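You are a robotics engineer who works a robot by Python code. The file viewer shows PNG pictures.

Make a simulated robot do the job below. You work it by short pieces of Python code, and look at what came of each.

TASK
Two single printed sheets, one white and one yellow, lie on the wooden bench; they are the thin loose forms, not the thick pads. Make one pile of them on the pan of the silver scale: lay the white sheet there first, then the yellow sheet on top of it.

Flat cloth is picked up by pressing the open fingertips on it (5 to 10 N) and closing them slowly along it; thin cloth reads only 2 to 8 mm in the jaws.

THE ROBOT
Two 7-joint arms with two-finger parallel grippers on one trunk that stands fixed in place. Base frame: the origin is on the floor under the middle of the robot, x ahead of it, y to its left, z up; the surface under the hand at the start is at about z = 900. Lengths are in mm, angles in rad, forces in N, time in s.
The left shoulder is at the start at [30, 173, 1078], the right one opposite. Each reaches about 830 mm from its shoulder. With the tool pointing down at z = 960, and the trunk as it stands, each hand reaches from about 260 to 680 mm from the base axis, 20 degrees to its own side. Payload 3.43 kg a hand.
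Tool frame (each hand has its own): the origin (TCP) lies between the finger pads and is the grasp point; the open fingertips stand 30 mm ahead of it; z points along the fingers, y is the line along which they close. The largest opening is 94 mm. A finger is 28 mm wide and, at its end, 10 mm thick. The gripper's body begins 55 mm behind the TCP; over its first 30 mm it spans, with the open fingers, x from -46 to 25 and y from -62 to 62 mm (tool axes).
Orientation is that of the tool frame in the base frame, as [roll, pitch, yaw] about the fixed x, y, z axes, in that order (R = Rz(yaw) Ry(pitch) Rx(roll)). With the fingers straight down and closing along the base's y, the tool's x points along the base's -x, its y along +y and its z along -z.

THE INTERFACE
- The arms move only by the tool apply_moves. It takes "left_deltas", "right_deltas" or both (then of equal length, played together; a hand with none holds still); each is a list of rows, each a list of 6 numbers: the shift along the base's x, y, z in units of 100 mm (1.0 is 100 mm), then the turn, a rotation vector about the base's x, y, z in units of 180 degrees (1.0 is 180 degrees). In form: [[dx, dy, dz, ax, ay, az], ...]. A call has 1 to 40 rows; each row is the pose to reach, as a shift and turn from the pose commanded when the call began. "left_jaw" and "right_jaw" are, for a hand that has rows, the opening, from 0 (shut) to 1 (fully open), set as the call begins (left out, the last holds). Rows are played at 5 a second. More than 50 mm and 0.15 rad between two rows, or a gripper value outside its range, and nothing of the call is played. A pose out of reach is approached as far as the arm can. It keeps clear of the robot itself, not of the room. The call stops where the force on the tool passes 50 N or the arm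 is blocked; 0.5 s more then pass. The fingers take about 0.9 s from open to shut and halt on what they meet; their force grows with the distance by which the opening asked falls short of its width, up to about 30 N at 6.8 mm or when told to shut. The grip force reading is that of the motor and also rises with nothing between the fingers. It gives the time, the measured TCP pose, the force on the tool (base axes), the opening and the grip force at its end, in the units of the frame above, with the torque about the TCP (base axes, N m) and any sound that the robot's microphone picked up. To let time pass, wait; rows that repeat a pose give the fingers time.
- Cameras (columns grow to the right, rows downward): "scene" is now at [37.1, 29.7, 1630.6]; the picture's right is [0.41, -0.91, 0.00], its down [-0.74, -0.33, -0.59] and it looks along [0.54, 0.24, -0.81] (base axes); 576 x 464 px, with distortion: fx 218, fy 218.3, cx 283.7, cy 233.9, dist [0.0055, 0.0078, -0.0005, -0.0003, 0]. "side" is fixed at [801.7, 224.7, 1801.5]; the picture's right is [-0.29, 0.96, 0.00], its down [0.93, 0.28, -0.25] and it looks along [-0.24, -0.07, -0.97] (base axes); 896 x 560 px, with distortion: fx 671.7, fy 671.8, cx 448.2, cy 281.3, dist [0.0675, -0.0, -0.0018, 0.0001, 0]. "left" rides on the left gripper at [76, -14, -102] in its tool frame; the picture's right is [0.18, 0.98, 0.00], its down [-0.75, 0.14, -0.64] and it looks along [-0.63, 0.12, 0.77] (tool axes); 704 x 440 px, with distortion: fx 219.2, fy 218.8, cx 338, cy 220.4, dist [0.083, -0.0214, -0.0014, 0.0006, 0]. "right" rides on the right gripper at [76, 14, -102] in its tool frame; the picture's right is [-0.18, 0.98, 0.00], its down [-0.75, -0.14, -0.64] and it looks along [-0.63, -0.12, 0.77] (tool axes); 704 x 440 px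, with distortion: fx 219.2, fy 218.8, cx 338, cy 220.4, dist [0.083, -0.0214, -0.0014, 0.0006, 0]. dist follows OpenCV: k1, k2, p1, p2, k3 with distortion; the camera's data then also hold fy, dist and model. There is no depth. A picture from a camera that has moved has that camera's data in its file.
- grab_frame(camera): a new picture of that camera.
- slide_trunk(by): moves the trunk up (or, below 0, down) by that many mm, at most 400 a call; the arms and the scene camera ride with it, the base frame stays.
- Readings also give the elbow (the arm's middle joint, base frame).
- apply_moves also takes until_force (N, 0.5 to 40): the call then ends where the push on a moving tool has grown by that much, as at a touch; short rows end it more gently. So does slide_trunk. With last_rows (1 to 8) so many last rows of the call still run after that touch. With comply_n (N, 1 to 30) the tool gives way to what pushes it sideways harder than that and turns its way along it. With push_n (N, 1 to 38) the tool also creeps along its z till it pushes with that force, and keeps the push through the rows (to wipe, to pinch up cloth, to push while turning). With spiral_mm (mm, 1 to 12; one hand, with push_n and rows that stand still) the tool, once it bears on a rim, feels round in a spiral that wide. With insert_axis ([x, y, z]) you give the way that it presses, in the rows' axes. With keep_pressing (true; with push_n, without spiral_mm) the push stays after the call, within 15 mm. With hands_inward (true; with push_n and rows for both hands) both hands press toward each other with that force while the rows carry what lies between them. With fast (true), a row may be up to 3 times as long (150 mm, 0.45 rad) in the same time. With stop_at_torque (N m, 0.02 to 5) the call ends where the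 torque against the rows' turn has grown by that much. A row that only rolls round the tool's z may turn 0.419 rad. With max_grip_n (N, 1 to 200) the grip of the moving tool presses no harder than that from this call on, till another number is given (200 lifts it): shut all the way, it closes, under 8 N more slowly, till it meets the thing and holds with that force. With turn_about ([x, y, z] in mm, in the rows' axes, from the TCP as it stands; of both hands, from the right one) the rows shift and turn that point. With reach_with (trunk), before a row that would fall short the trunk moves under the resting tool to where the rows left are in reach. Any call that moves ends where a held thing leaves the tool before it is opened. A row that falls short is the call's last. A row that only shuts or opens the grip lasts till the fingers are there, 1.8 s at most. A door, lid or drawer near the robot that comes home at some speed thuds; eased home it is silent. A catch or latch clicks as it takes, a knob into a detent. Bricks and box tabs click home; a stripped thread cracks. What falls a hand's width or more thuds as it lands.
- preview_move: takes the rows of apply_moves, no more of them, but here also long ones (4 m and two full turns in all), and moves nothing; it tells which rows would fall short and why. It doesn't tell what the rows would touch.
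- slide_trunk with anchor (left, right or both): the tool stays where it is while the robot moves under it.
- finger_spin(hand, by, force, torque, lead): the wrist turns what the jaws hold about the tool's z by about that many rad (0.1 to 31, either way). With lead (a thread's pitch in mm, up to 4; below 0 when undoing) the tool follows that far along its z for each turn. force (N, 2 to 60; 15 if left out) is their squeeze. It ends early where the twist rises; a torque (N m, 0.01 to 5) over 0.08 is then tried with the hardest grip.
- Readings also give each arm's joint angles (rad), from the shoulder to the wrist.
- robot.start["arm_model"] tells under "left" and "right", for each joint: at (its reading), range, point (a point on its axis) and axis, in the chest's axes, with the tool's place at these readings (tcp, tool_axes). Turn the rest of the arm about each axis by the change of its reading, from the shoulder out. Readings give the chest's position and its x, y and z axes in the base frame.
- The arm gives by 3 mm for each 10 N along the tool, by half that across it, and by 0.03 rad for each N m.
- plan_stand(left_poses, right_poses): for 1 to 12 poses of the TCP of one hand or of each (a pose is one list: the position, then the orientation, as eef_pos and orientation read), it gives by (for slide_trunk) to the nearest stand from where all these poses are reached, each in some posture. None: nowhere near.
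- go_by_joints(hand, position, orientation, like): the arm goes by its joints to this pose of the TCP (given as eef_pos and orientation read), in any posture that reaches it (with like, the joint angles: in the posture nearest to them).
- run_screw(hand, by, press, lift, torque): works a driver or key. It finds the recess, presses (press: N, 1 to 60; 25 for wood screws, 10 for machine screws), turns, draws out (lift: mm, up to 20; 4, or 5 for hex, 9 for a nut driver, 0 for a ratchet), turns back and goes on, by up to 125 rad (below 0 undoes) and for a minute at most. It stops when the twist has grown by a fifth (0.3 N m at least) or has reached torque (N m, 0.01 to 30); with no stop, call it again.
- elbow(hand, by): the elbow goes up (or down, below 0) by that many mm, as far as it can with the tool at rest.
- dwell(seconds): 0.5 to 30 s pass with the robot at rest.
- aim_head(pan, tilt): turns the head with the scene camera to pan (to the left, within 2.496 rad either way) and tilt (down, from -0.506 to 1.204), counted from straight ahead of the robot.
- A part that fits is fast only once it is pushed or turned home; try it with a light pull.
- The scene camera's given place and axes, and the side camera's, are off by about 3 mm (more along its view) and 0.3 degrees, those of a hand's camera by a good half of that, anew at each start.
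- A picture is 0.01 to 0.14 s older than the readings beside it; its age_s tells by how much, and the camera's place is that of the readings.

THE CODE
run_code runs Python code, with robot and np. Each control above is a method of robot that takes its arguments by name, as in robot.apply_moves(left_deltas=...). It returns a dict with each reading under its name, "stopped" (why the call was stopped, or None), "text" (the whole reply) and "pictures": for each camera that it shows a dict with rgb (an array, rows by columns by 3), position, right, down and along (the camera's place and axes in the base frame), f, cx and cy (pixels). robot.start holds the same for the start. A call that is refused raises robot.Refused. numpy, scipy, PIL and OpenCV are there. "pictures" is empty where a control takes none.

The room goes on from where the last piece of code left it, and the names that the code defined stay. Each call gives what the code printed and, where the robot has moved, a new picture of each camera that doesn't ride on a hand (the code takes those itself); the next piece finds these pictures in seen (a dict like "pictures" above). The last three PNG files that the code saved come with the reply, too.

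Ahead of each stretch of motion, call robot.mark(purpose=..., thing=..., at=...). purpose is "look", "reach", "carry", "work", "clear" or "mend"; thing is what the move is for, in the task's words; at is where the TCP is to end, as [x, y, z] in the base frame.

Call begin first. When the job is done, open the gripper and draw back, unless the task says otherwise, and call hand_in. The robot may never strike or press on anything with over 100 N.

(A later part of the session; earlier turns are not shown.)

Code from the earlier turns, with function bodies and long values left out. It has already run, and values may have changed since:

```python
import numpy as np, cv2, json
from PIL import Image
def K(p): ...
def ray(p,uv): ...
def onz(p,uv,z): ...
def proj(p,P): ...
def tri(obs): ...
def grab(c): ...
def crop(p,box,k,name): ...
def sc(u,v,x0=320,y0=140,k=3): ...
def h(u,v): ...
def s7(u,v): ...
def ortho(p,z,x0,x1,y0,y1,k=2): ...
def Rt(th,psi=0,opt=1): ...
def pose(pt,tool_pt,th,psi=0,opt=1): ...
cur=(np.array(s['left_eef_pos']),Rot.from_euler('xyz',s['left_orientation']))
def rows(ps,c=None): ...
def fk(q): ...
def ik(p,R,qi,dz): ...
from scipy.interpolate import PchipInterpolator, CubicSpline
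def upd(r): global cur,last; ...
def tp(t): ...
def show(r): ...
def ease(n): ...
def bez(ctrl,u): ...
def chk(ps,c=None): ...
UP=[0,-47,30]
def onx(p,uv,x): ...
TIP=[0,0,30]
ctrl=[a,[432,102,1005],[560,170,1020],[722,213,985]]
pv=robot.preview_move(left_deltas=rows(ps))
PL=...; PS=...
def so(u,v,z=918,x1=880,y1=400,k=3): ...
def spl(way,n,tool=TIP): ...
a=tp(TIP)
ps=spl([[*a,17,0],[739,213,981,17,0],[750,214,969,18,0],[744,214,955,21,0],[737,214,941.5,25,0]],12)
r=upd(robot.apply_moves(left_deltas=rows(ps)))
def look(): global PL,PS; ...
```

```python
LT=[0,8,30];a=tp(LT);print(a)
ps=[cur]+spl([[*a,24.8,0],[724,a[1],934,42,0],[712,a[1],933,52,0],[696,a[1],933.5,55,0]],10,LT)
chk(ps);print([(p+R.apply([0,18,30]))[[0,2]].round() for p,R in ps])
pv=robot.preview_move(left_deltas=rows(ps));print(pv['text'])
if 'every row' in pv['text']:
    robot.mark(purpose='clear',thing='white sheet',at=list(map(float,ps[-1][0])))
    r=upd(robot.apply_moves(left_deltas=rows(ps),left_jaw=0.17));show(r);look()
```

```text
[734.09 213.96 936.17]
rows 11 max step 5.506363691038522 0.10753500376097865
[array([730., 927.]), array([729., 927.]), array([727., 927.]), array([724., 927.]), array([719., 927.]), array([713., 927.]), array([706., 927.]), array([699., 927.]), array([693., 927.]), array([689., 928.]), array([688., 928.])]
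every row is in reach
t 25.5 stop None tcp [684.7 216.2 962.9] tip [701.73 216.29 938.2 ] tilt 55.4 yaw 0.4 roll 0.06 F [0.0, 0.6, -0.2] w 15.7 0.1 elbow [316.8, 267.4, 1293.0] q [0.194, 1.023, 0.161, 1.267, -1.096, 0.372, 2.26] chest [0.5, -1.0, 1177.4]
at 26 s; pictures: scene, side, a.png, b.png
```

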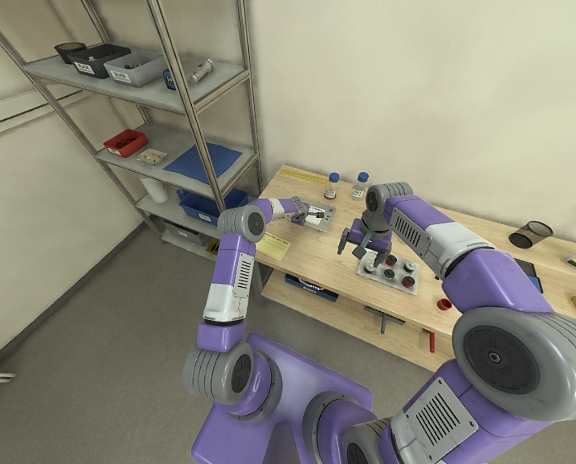

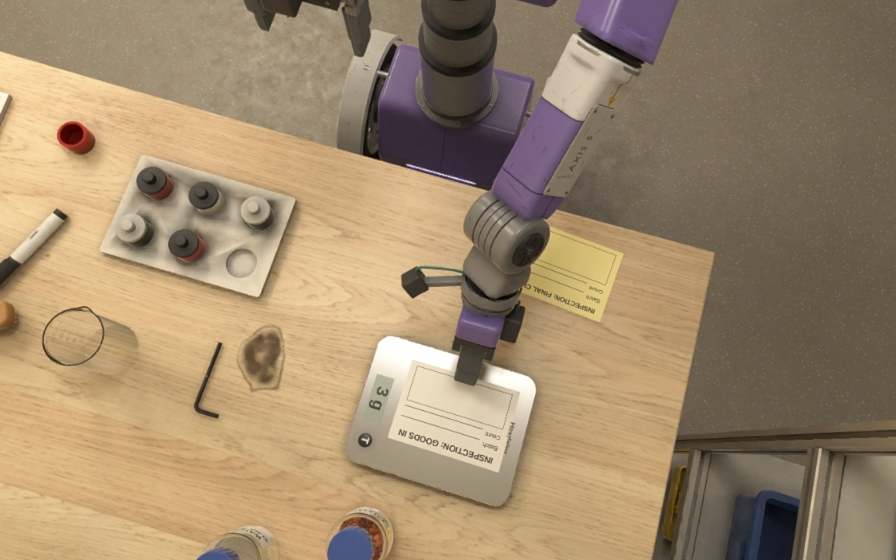

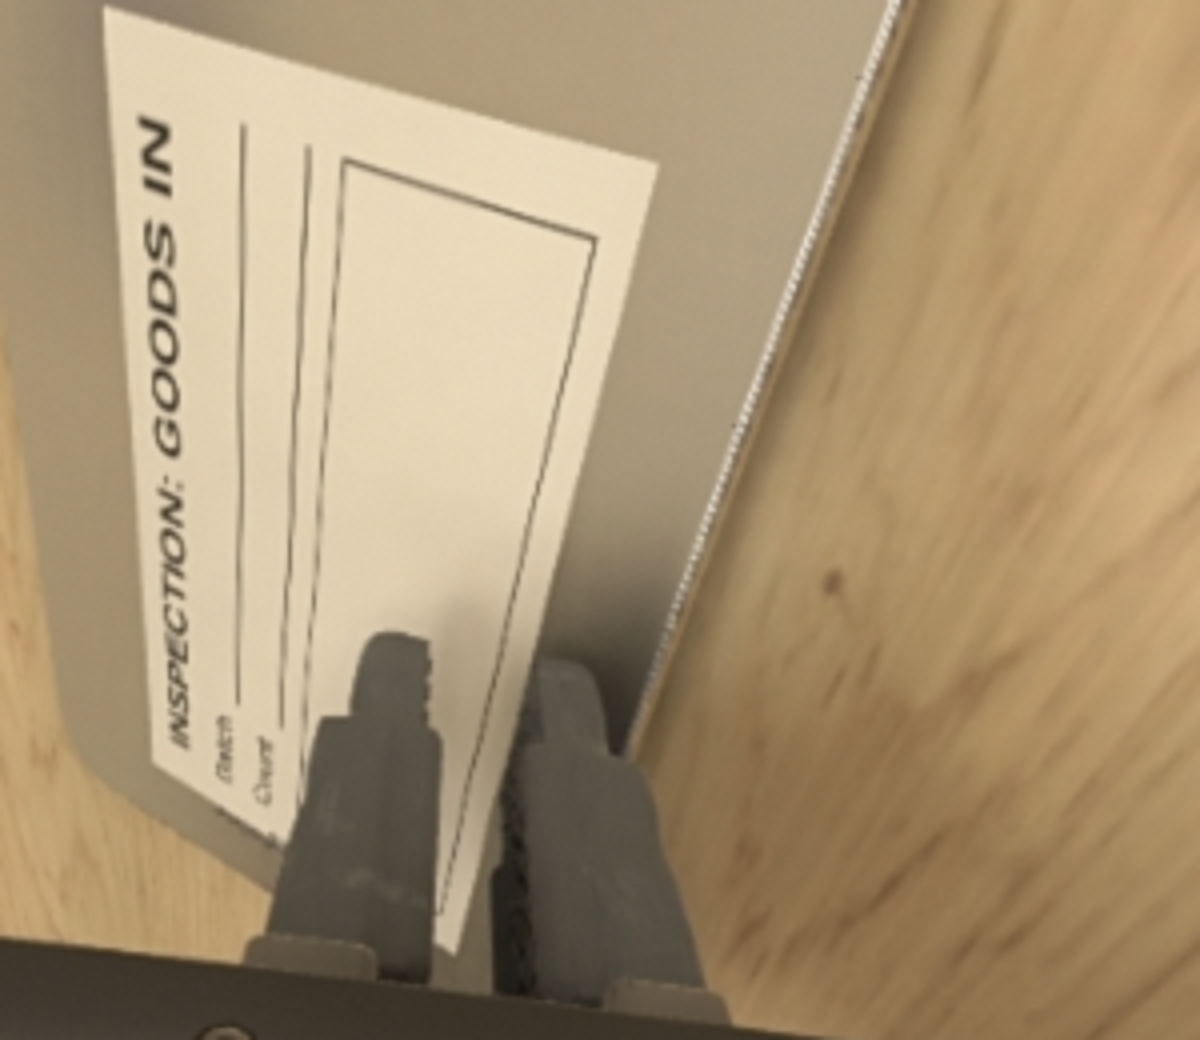

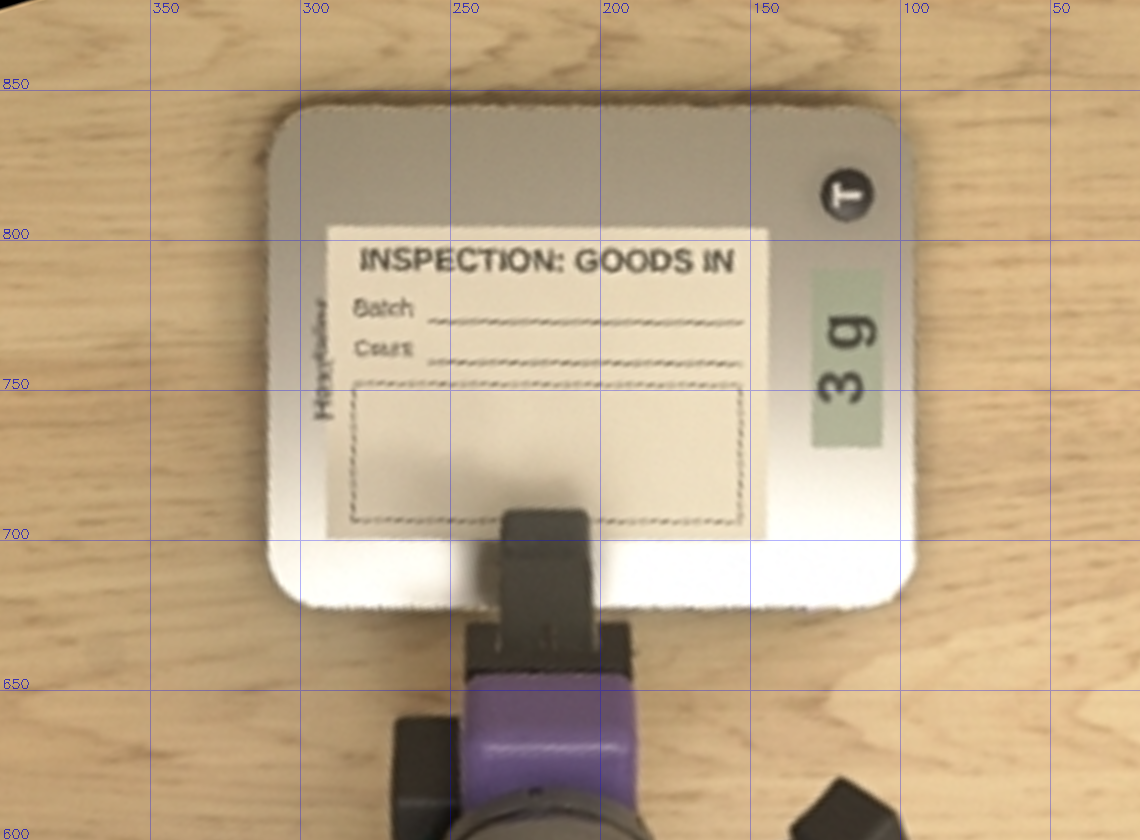

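```python
a=tp(UP);print(a)
way=np.array([[*a,55.4,0.4],[708,224,996,55,0],[630,258,1008,54,-2],[555,290,1002,53,-4],[502,301,972,52,-4.9],[493,302,940,52,-4.9],[498,301.6,917,52,-4.9]])
d=np.r_[0,np.cumsum(np.linalg.norm(np.diff(way,axis=0),axis=1))];cs=CubicSpline(d/d[-1],way,bc_type='natural')
u=ease(16)[1:]
ps=[pose(w[:3],UP,w[3],w[4]) for w in cs(u)]
chk(ps);print([((p+R.apply([0,57,30]))[[0,2]].round(),(p+R.apply([0,47,30]))[[0,2]].round()) for p,R in ps])
pv=robot.preview_move(left_deltas=rows(ps+[pose([508,300.8,900],UP,52,-4.9),pose([444,300,900],UP,52,0),pose([427,300,900],TIP,30,0),pose([427,300,902],TIP,8,0),pose([450,295,970],TIP,10,0),pose([722,214,985],TIP,17,0)]));print(pv['text'])
if 'every row' in pv['text']:
    robot.mark(purpose='reach',thing='yellow sheet',at=list(map(float,ps[-1][0])))
    r=upd(robot.apply_moves(left_deltas=rows(ps),left_jaw=1));show(r);print(tp(UP))
    PL=grab('left');crop(PL,(180,0,480,260),4,'a.png')
    PS=grab('side');Image.fromarray(ortho(PS,900,360,880,60,440,2)).save('b.png')
```

```text
[740.42 216.58 964.88]
rows 15 max step 32.9876350545551 0.01594995173814857
[(array([646., 915.]), array([655., 921.])), (array([636., 926.]), array([644., 932.])), (array([620., 938.]), array([629., 943.])), (array([599., 945.]), array([607., 951.])), (array([573., 948.]), array([581., 953.])), (array([544., 947.]), array([552., 953.])), (array([515., 946.]), array([523., 952.])), (array([486., 942.]), array([494., 948.])), (array([457., 935.]), array([465., 941.])), (array([432., 920.]), array([440., 927.])), (array([416., 901.]), array([424., 907.])), (array([411., 880.]), array([419., 887.])), (array([413., 865.]), array([421., 871.])), (array([415., 856.]), array([423., 862.])), (array([416., 853.]), array([424., 859.]))]
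every row is in reach
t 28.9 stop None tcp [441.9 305.1 911.3] tip [460.33 303.45 887.68] tilt 51.9 yaw -5.1 roll -0.00 F [-0.5, 0.9, 0.1] w 93.8 0.0 elbow [297.3, 225.7, 1356.5] q [-0.138, 0.881, -0.796, 2.225, -0.749, -0.764, 1.955] chest [-0.1, -0.4, 1178.5]
[497.18 300.16 916.67]
at 29 s; pictures: scene, side, a.png, b.png
```

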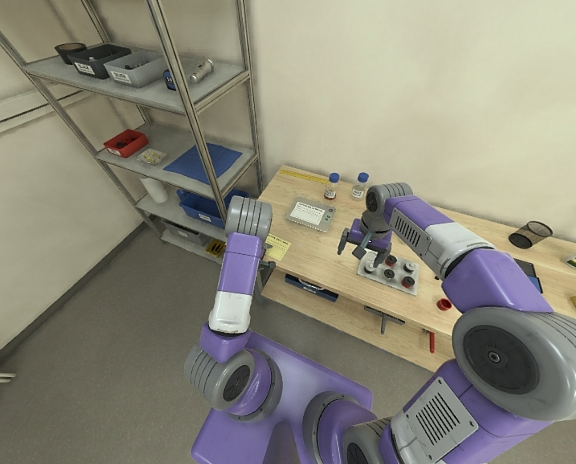

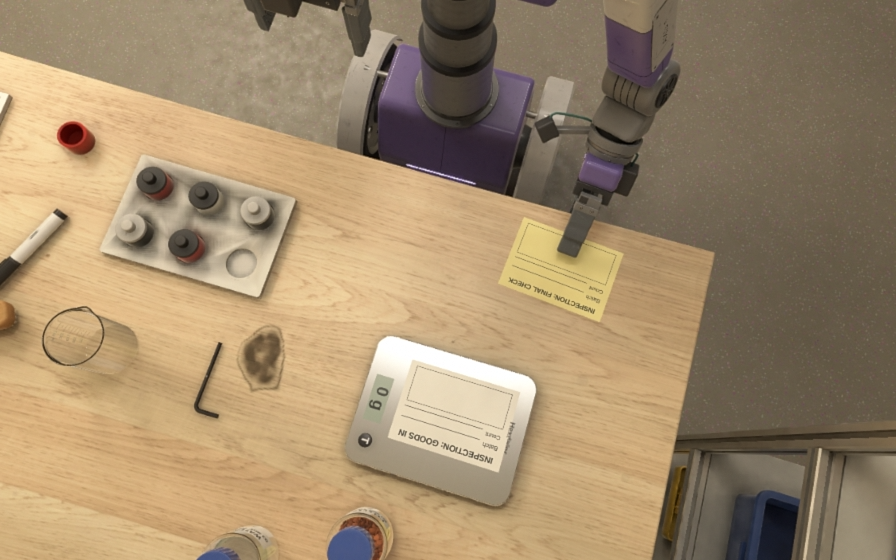

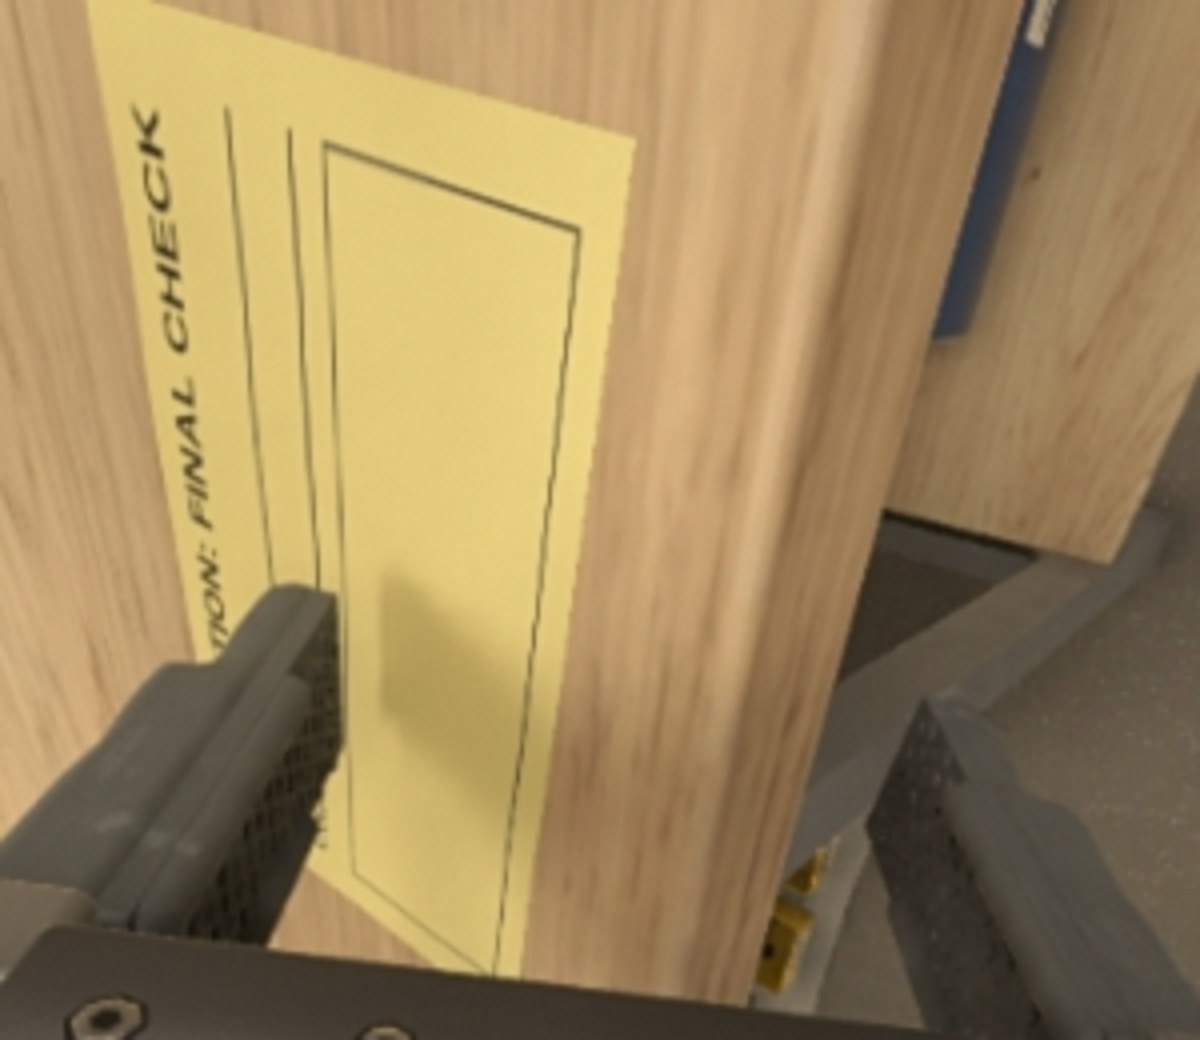

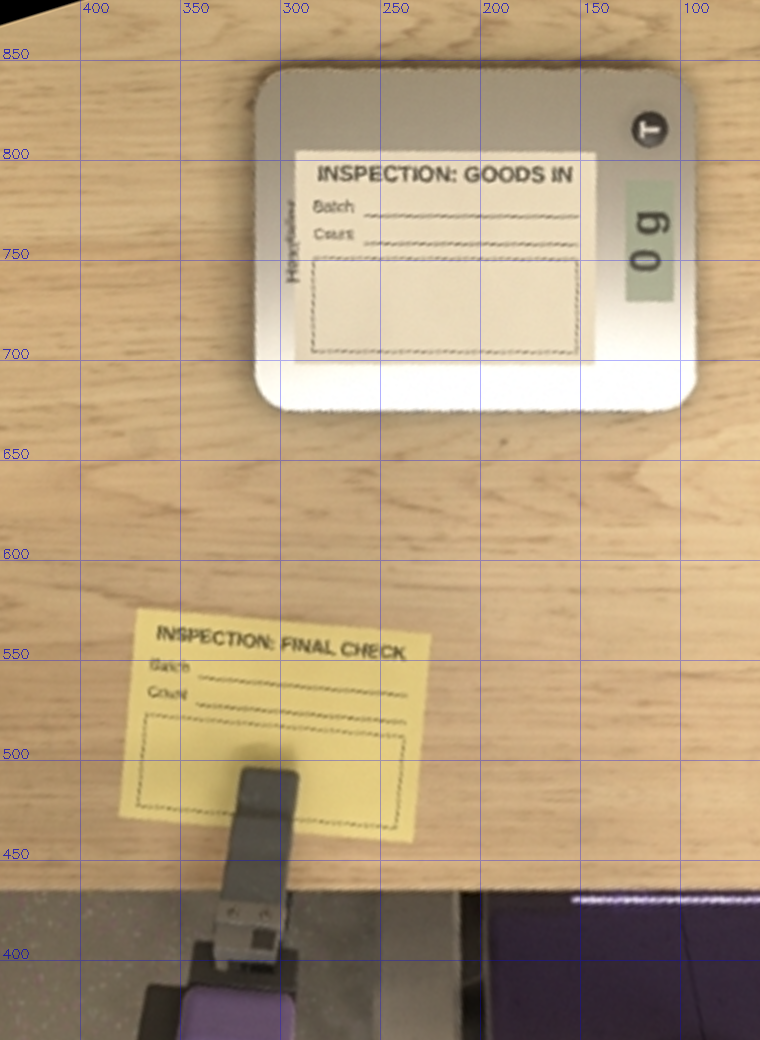

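```python
ps=[pose(p,UP,52,-4.9) for p in([500.5,300.5,913.3],[504,300.6,910],[507,300.6,907],[508.5,300.6,904],[508.5,300.6,902],[508.5,300.6,900.7],[508.5,300.6,899.6],[508.5,300.6,898.6],[508.5,300.6,897.6],[508.5,300.6,896.6],[508.5,300.6,895.6],[508.5,300.6,894.6],[508.5,300.6,893.6])]
robot.mark(purpose='reach',thing='yellow sheet',at=list(map(float,pose([508.5,300.6,901],UP,52,-4.9)[0])))
r=upd(robot.apply_moves(left_deltas=rows(ps),until_force=3));show(r);a=tp(UP);print(a)
if r['stopped'] and 898<a[2]<903.5:
    b=np.array([444,300,a[2]])
    ps=[pose(a+(b-a)*u,UP,52,-4.9*(1-u)) for u in np.r_[0,ease(14)]]
    robot.mark(purpose='work',thing='yellow sheet',at=list(map(float,ps[-1][0])))
    r=upd(robot.apply_moves(left_deltas=rows(ps),push_n=4,insert_axis=[0,0,-1]));show(r);print(tp(UP))
PL=grab('left');crop(PL,(180,0,480,260),4,'a.png')
PS=grab('side');Image.fromarray(ortho(PS,900,360,620,150,450,3)).save('b.png')
```

```text
t 31.2 stop stopped in row 9 (left hand): the force on the tool changed by as much as was asked; the commanded pose now lies on the row's line, as far along as the tool got tcp [454.8 306.  894.8] tip [473.32 304.34 871.26] tilt 51.7 yaw -5.1 roll 0.00 F [0.2, 0.2, 0.6] w 93.8 0.1 elbow [308.2, 228.5, 1341.2] q [-0.11, 0.934, -0.764, 2.169, -0.723, -0.766, 1.957] chest [-0.3, -0.5, 1178.5]
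[510.06 301.06 900.39]
t 34.5 stop None tcp [389.5 298.8 894.9] tip [408.05 298.71 871.32] tilt 51.8 yaw -0.1 roll 0.17 F [1.7, 1.1, 4.3] w 93.8 0.1 elbow [304.5, 225.3, 1345.9] q [-0.11, 0.922, -0.785, 2.398, -0.569, -0.934, 1.819] chest [-0.2, -0.6, 1178.5]
[444.99 298.75 900.38]
at 35 s; pictures: scene, side, a.png, b.png
```

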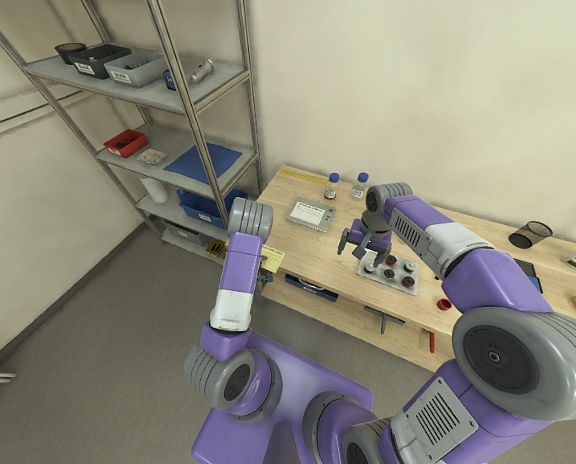

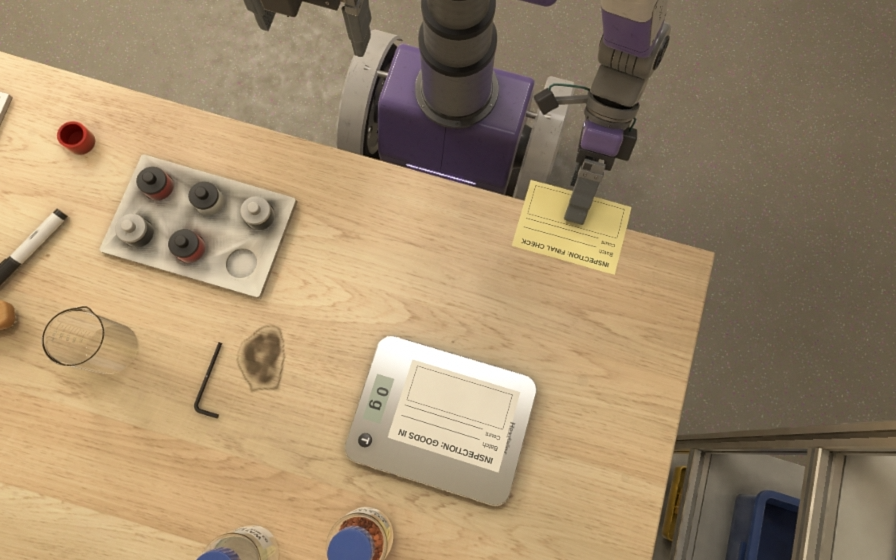

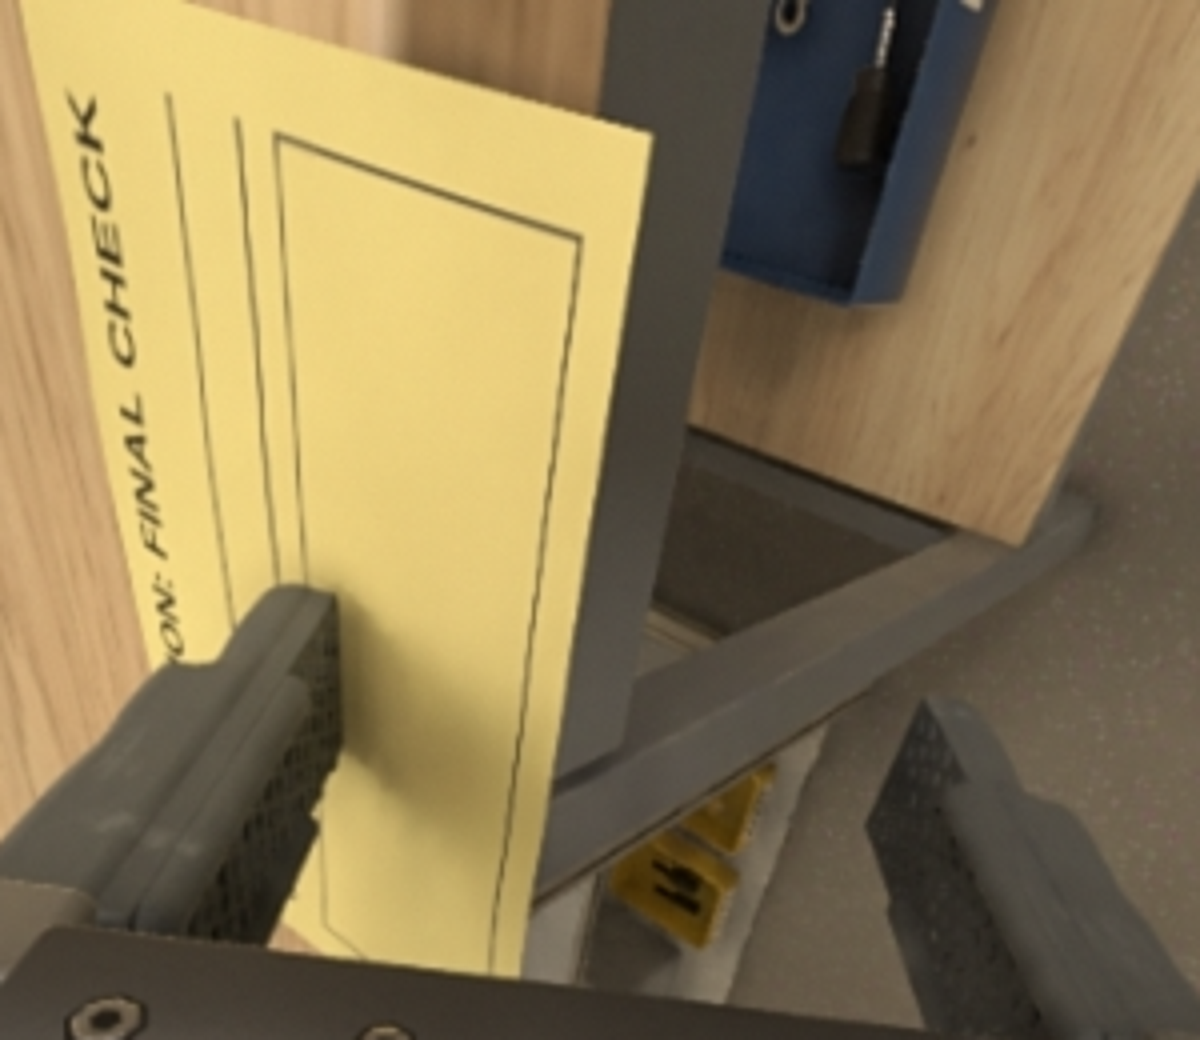

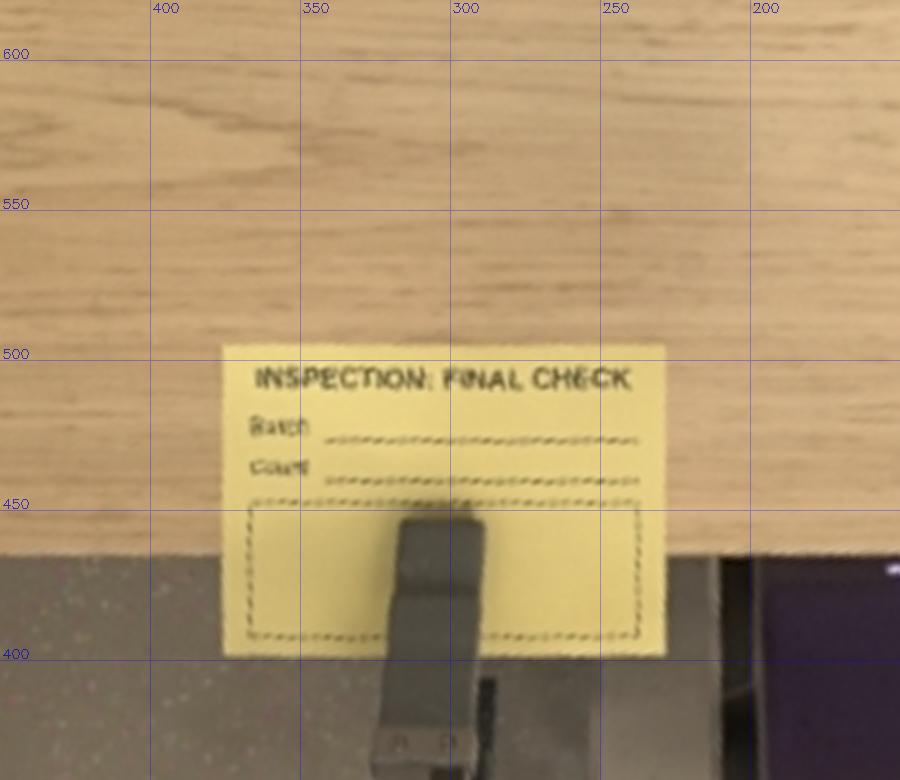

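```python
a=tp(TIP);b=np.array([427.5,299,903.5])
ps=[pose(bez([a,[a[0]+5,a[1],a[2]+19],b],u),TIP,51.8+(8.5-51.8)*u,0) for u in ease(10)]
chk(ps)
pv=robot.preview_move(left_deltas=rows(ps+[pose([445,295,960],TIP,10,0),pose([530,262,1003],TIP,13,0),pose([722,214,985],TIP,17,0)]));print(pv['text'])
if 'every row' in pv['text']:
    robot.mark(purpose='reach',thing='yellow sheet',at=list(map(float,ps[-1][0])))
    r=upd(robot.apply_moves(left_deltas=rows(ps)));show(r)
    e=np.array([427.3,299,902])-tp(TIP);print(e)
    if not r['stopped'] and np.abs(e).max()<5:
        r=upd(robot.apply_moves(left_deltas=[[float(e[0]/100),0,float(e[2]/100),0,0,0]]*2,left_jaw=0));show(r)
    PL=grab('left');crop(PL,(180,0,480,260),4,'a.png')
    PS=grab('side');Image.fromarray(ortho(PS,900,360,620,150,450,3)).save('b.png')
```

```text
rows 10 max step 2.4872552437738995 0.11676633052335102
every row is in reach
t 37.0 stop None tcp [395.9 300.4 906.8] tip [425.55 300.6  902.22] tilt 8.8 yaw 0.4 roll 0.06 F [0.1, 0.0, -0.3] w 93.8 0.1 elbow [323.9, 307.2, 1207.5] q [0.325, 1.241, -0.513, 2.309, -0.503, -1.967, 1.478] chest [0.5, -1.1, 1178.2]
[ 1.75 -1.6  -0.22]
t 38.0 stop None tcp [398.2 299.2 905.2] tip [427.85 299.3  900.62] tilt 8.8 yaw 0.2 roll 0.17 F [0.8, 0.5, 0.2] w 1.4 29.8 elbow [322.3, 313.7, 1209.1] q [0.342, 1.234, -0.496, 2.302, -0.518, -1.953, 1.461] chest [-0.2, -0.3, 1178.0]
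at 38 s; pictures: scene, side, a.png, b.png
```

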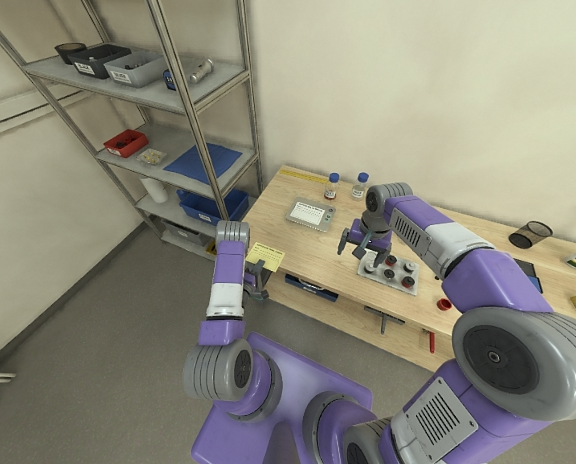

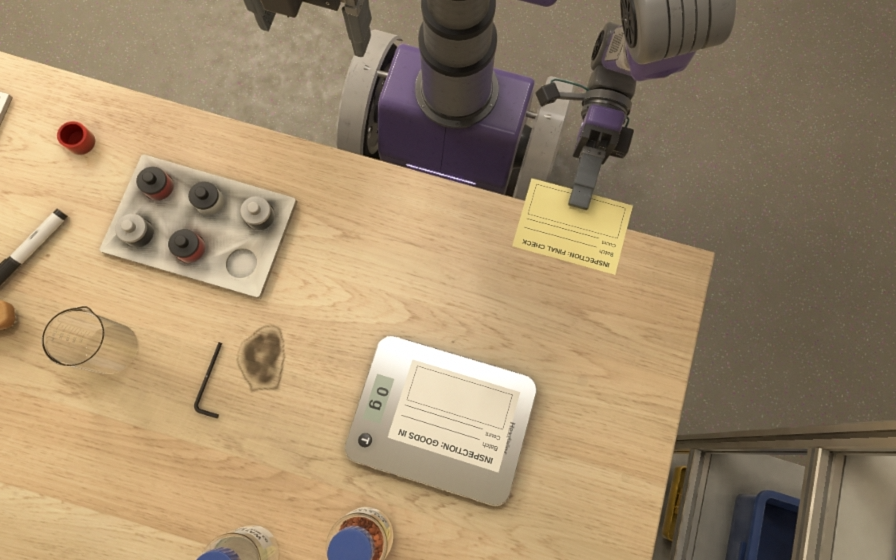

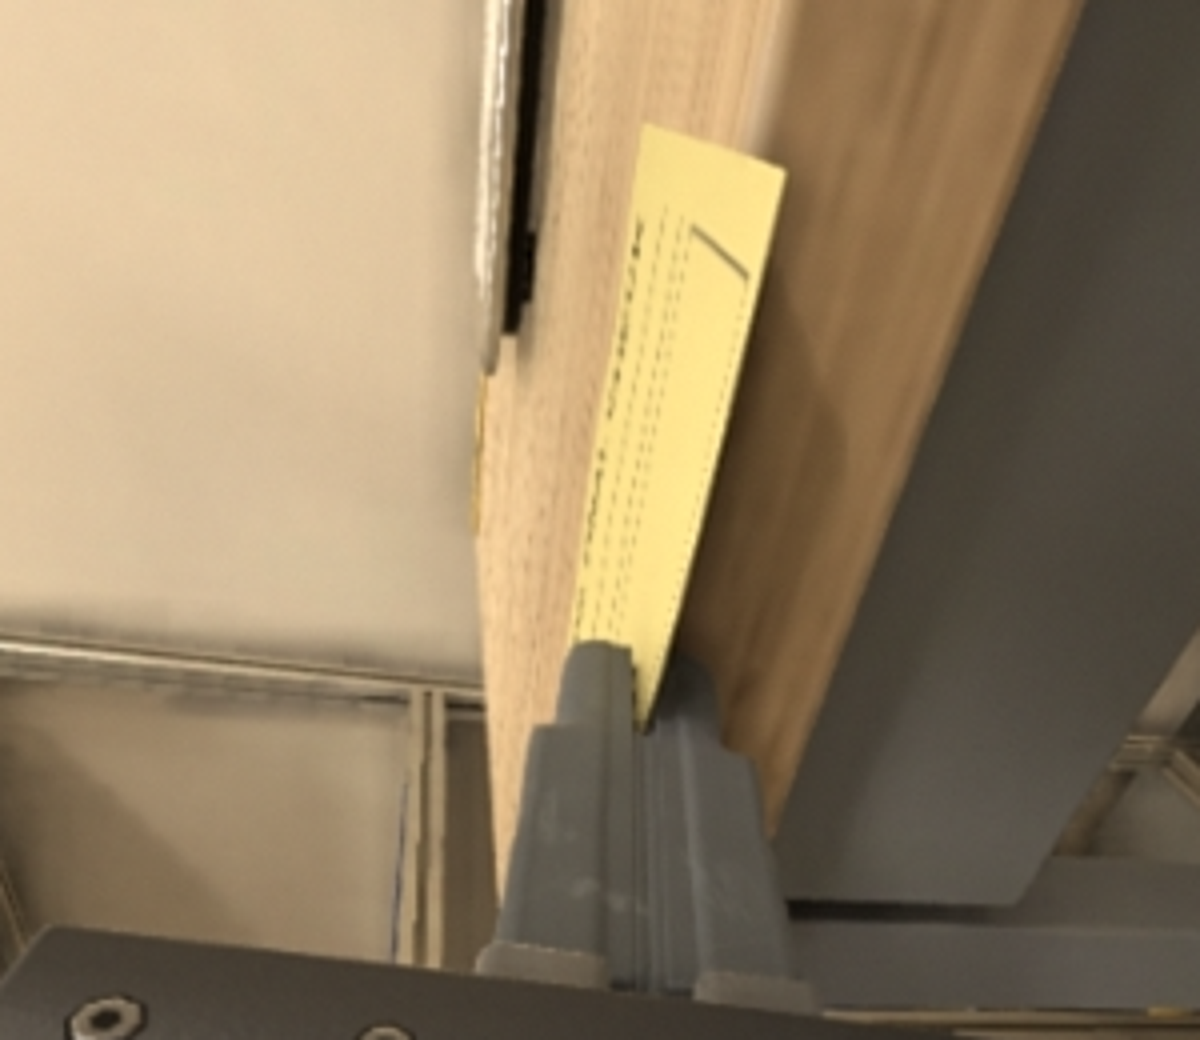

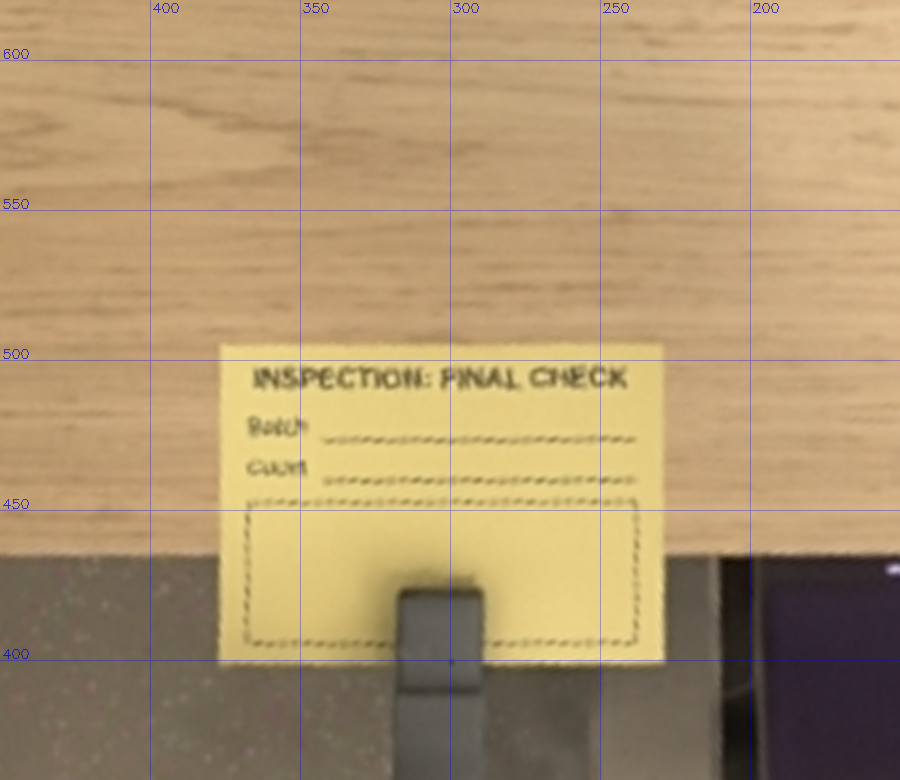

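```python
a=tp(TIP);ctrl=[a,[432,299,1005],[560,235,1022],[733,214.5,980]]
ps=[pose(bez(ctrl,u),TIP,8.8+(17-8.8)*u,0.1) for u in ease(18)]
chk(ps)
pv=robot.preview_move(left_deltas=rows(ps));print(pv['text'])
if 'every row' in pv['text']:
    robot.mark(purpose='carry',thing='yellow sheet',at=list(map(float,ps[-1][0])))
    r=upd(robot.apply_moves(left_deltas=rows(ps)));show(r);look()
```

```text
rows 18 max step 34.45771462497524 0.012426003005541782
every row is in reach
t 42.0 stop None tcp [704.6 214.3 989.3] tip [733.21 214.38 980.29] tilt 17.5 yaw 0.1 roll -0.17 F [-0.4, 0.2, 0.1] w 1.4 30.1 elbow [330.9, 233.3, 1291.7] q [0.028, 1.072, -0.208, 1.531, -0.101, -0.747, 1.447] chest [0.4, 0.5, 1177.9]
at 42 s; pictures: scene, side, a.png, b.png
```

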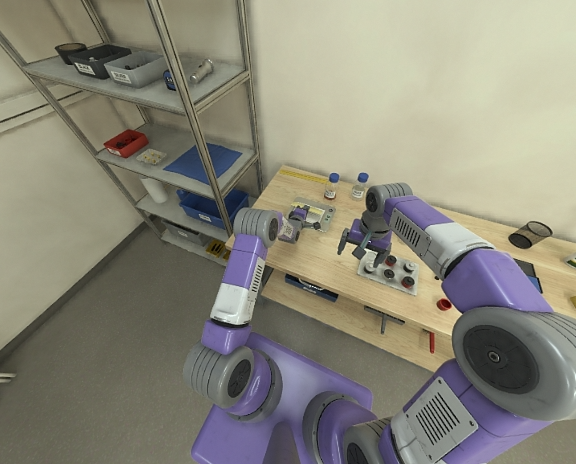

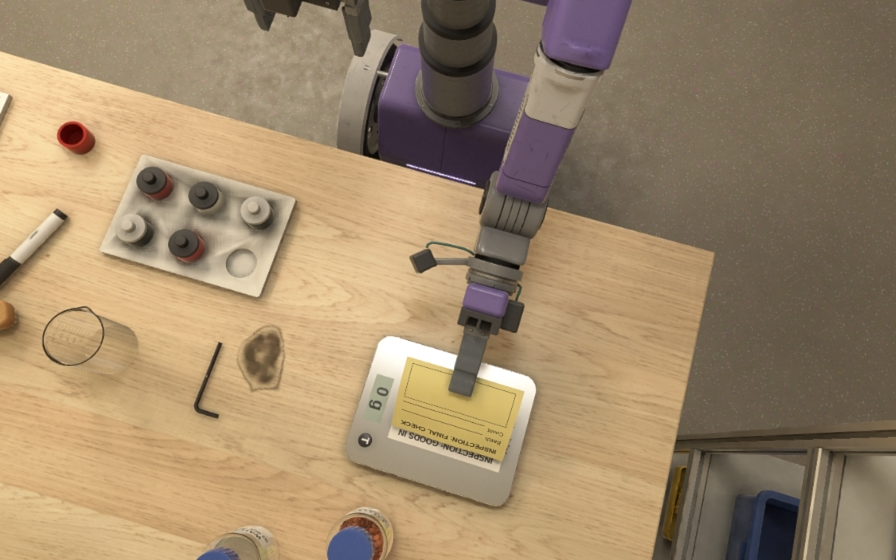

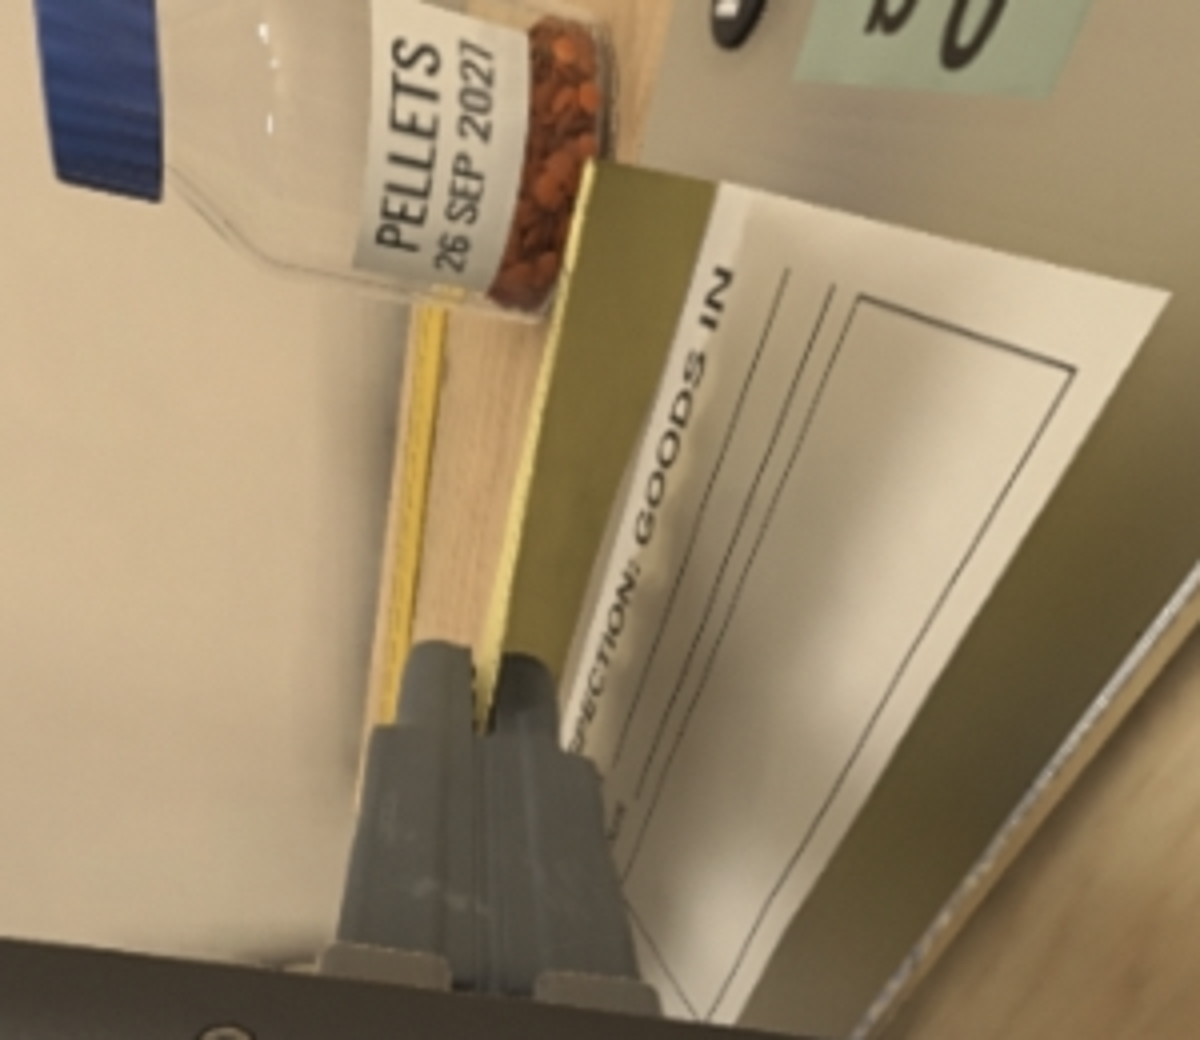

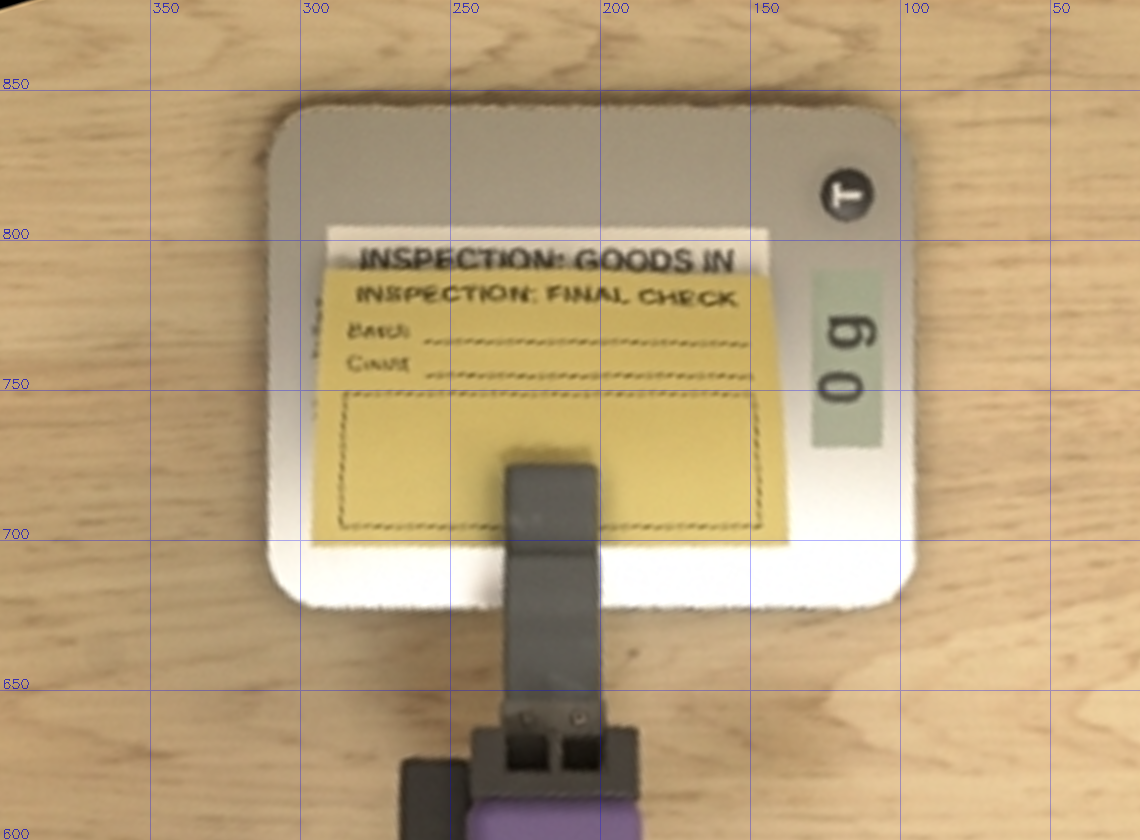

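```python
a=tp(TIP)
ps=spl([[*a,17.5,0.1],[742,214.5,977.5,17.5,0.1],[747,214.5,969,17.5,0.1],[739,214.5,956,20.5,0.1],[732.5,214.5,943.5,25,0.1]],11)
chk(ps)
robot.mark(purpose='carry',thing='yellow sheet',at=list(map(float,ps[-1][0])))
r=upd(robot.apply_moves(left_deltas=rows(ps)));show(r);look()
```

```text
rows 11 max step 6.317505951547124 0.030274127038297433
t 44.7 stop None tcp [705.2 214.  957. ] tip [732.53 213.97 944.62] tilt 24.4 yaw 0.0 roll 0.23 F [-0.8, 0.3, 0.7] w 1.4 30.5 elbow [334.8, 229.6, 1277.0] q [0.04, 1.114, -0.204, 1.461, -0.087, -0.604, 1.442] chest [0.3, 0.4, 1177.9]
at 45 s; pictures: scene, side, a.png, b.png
```

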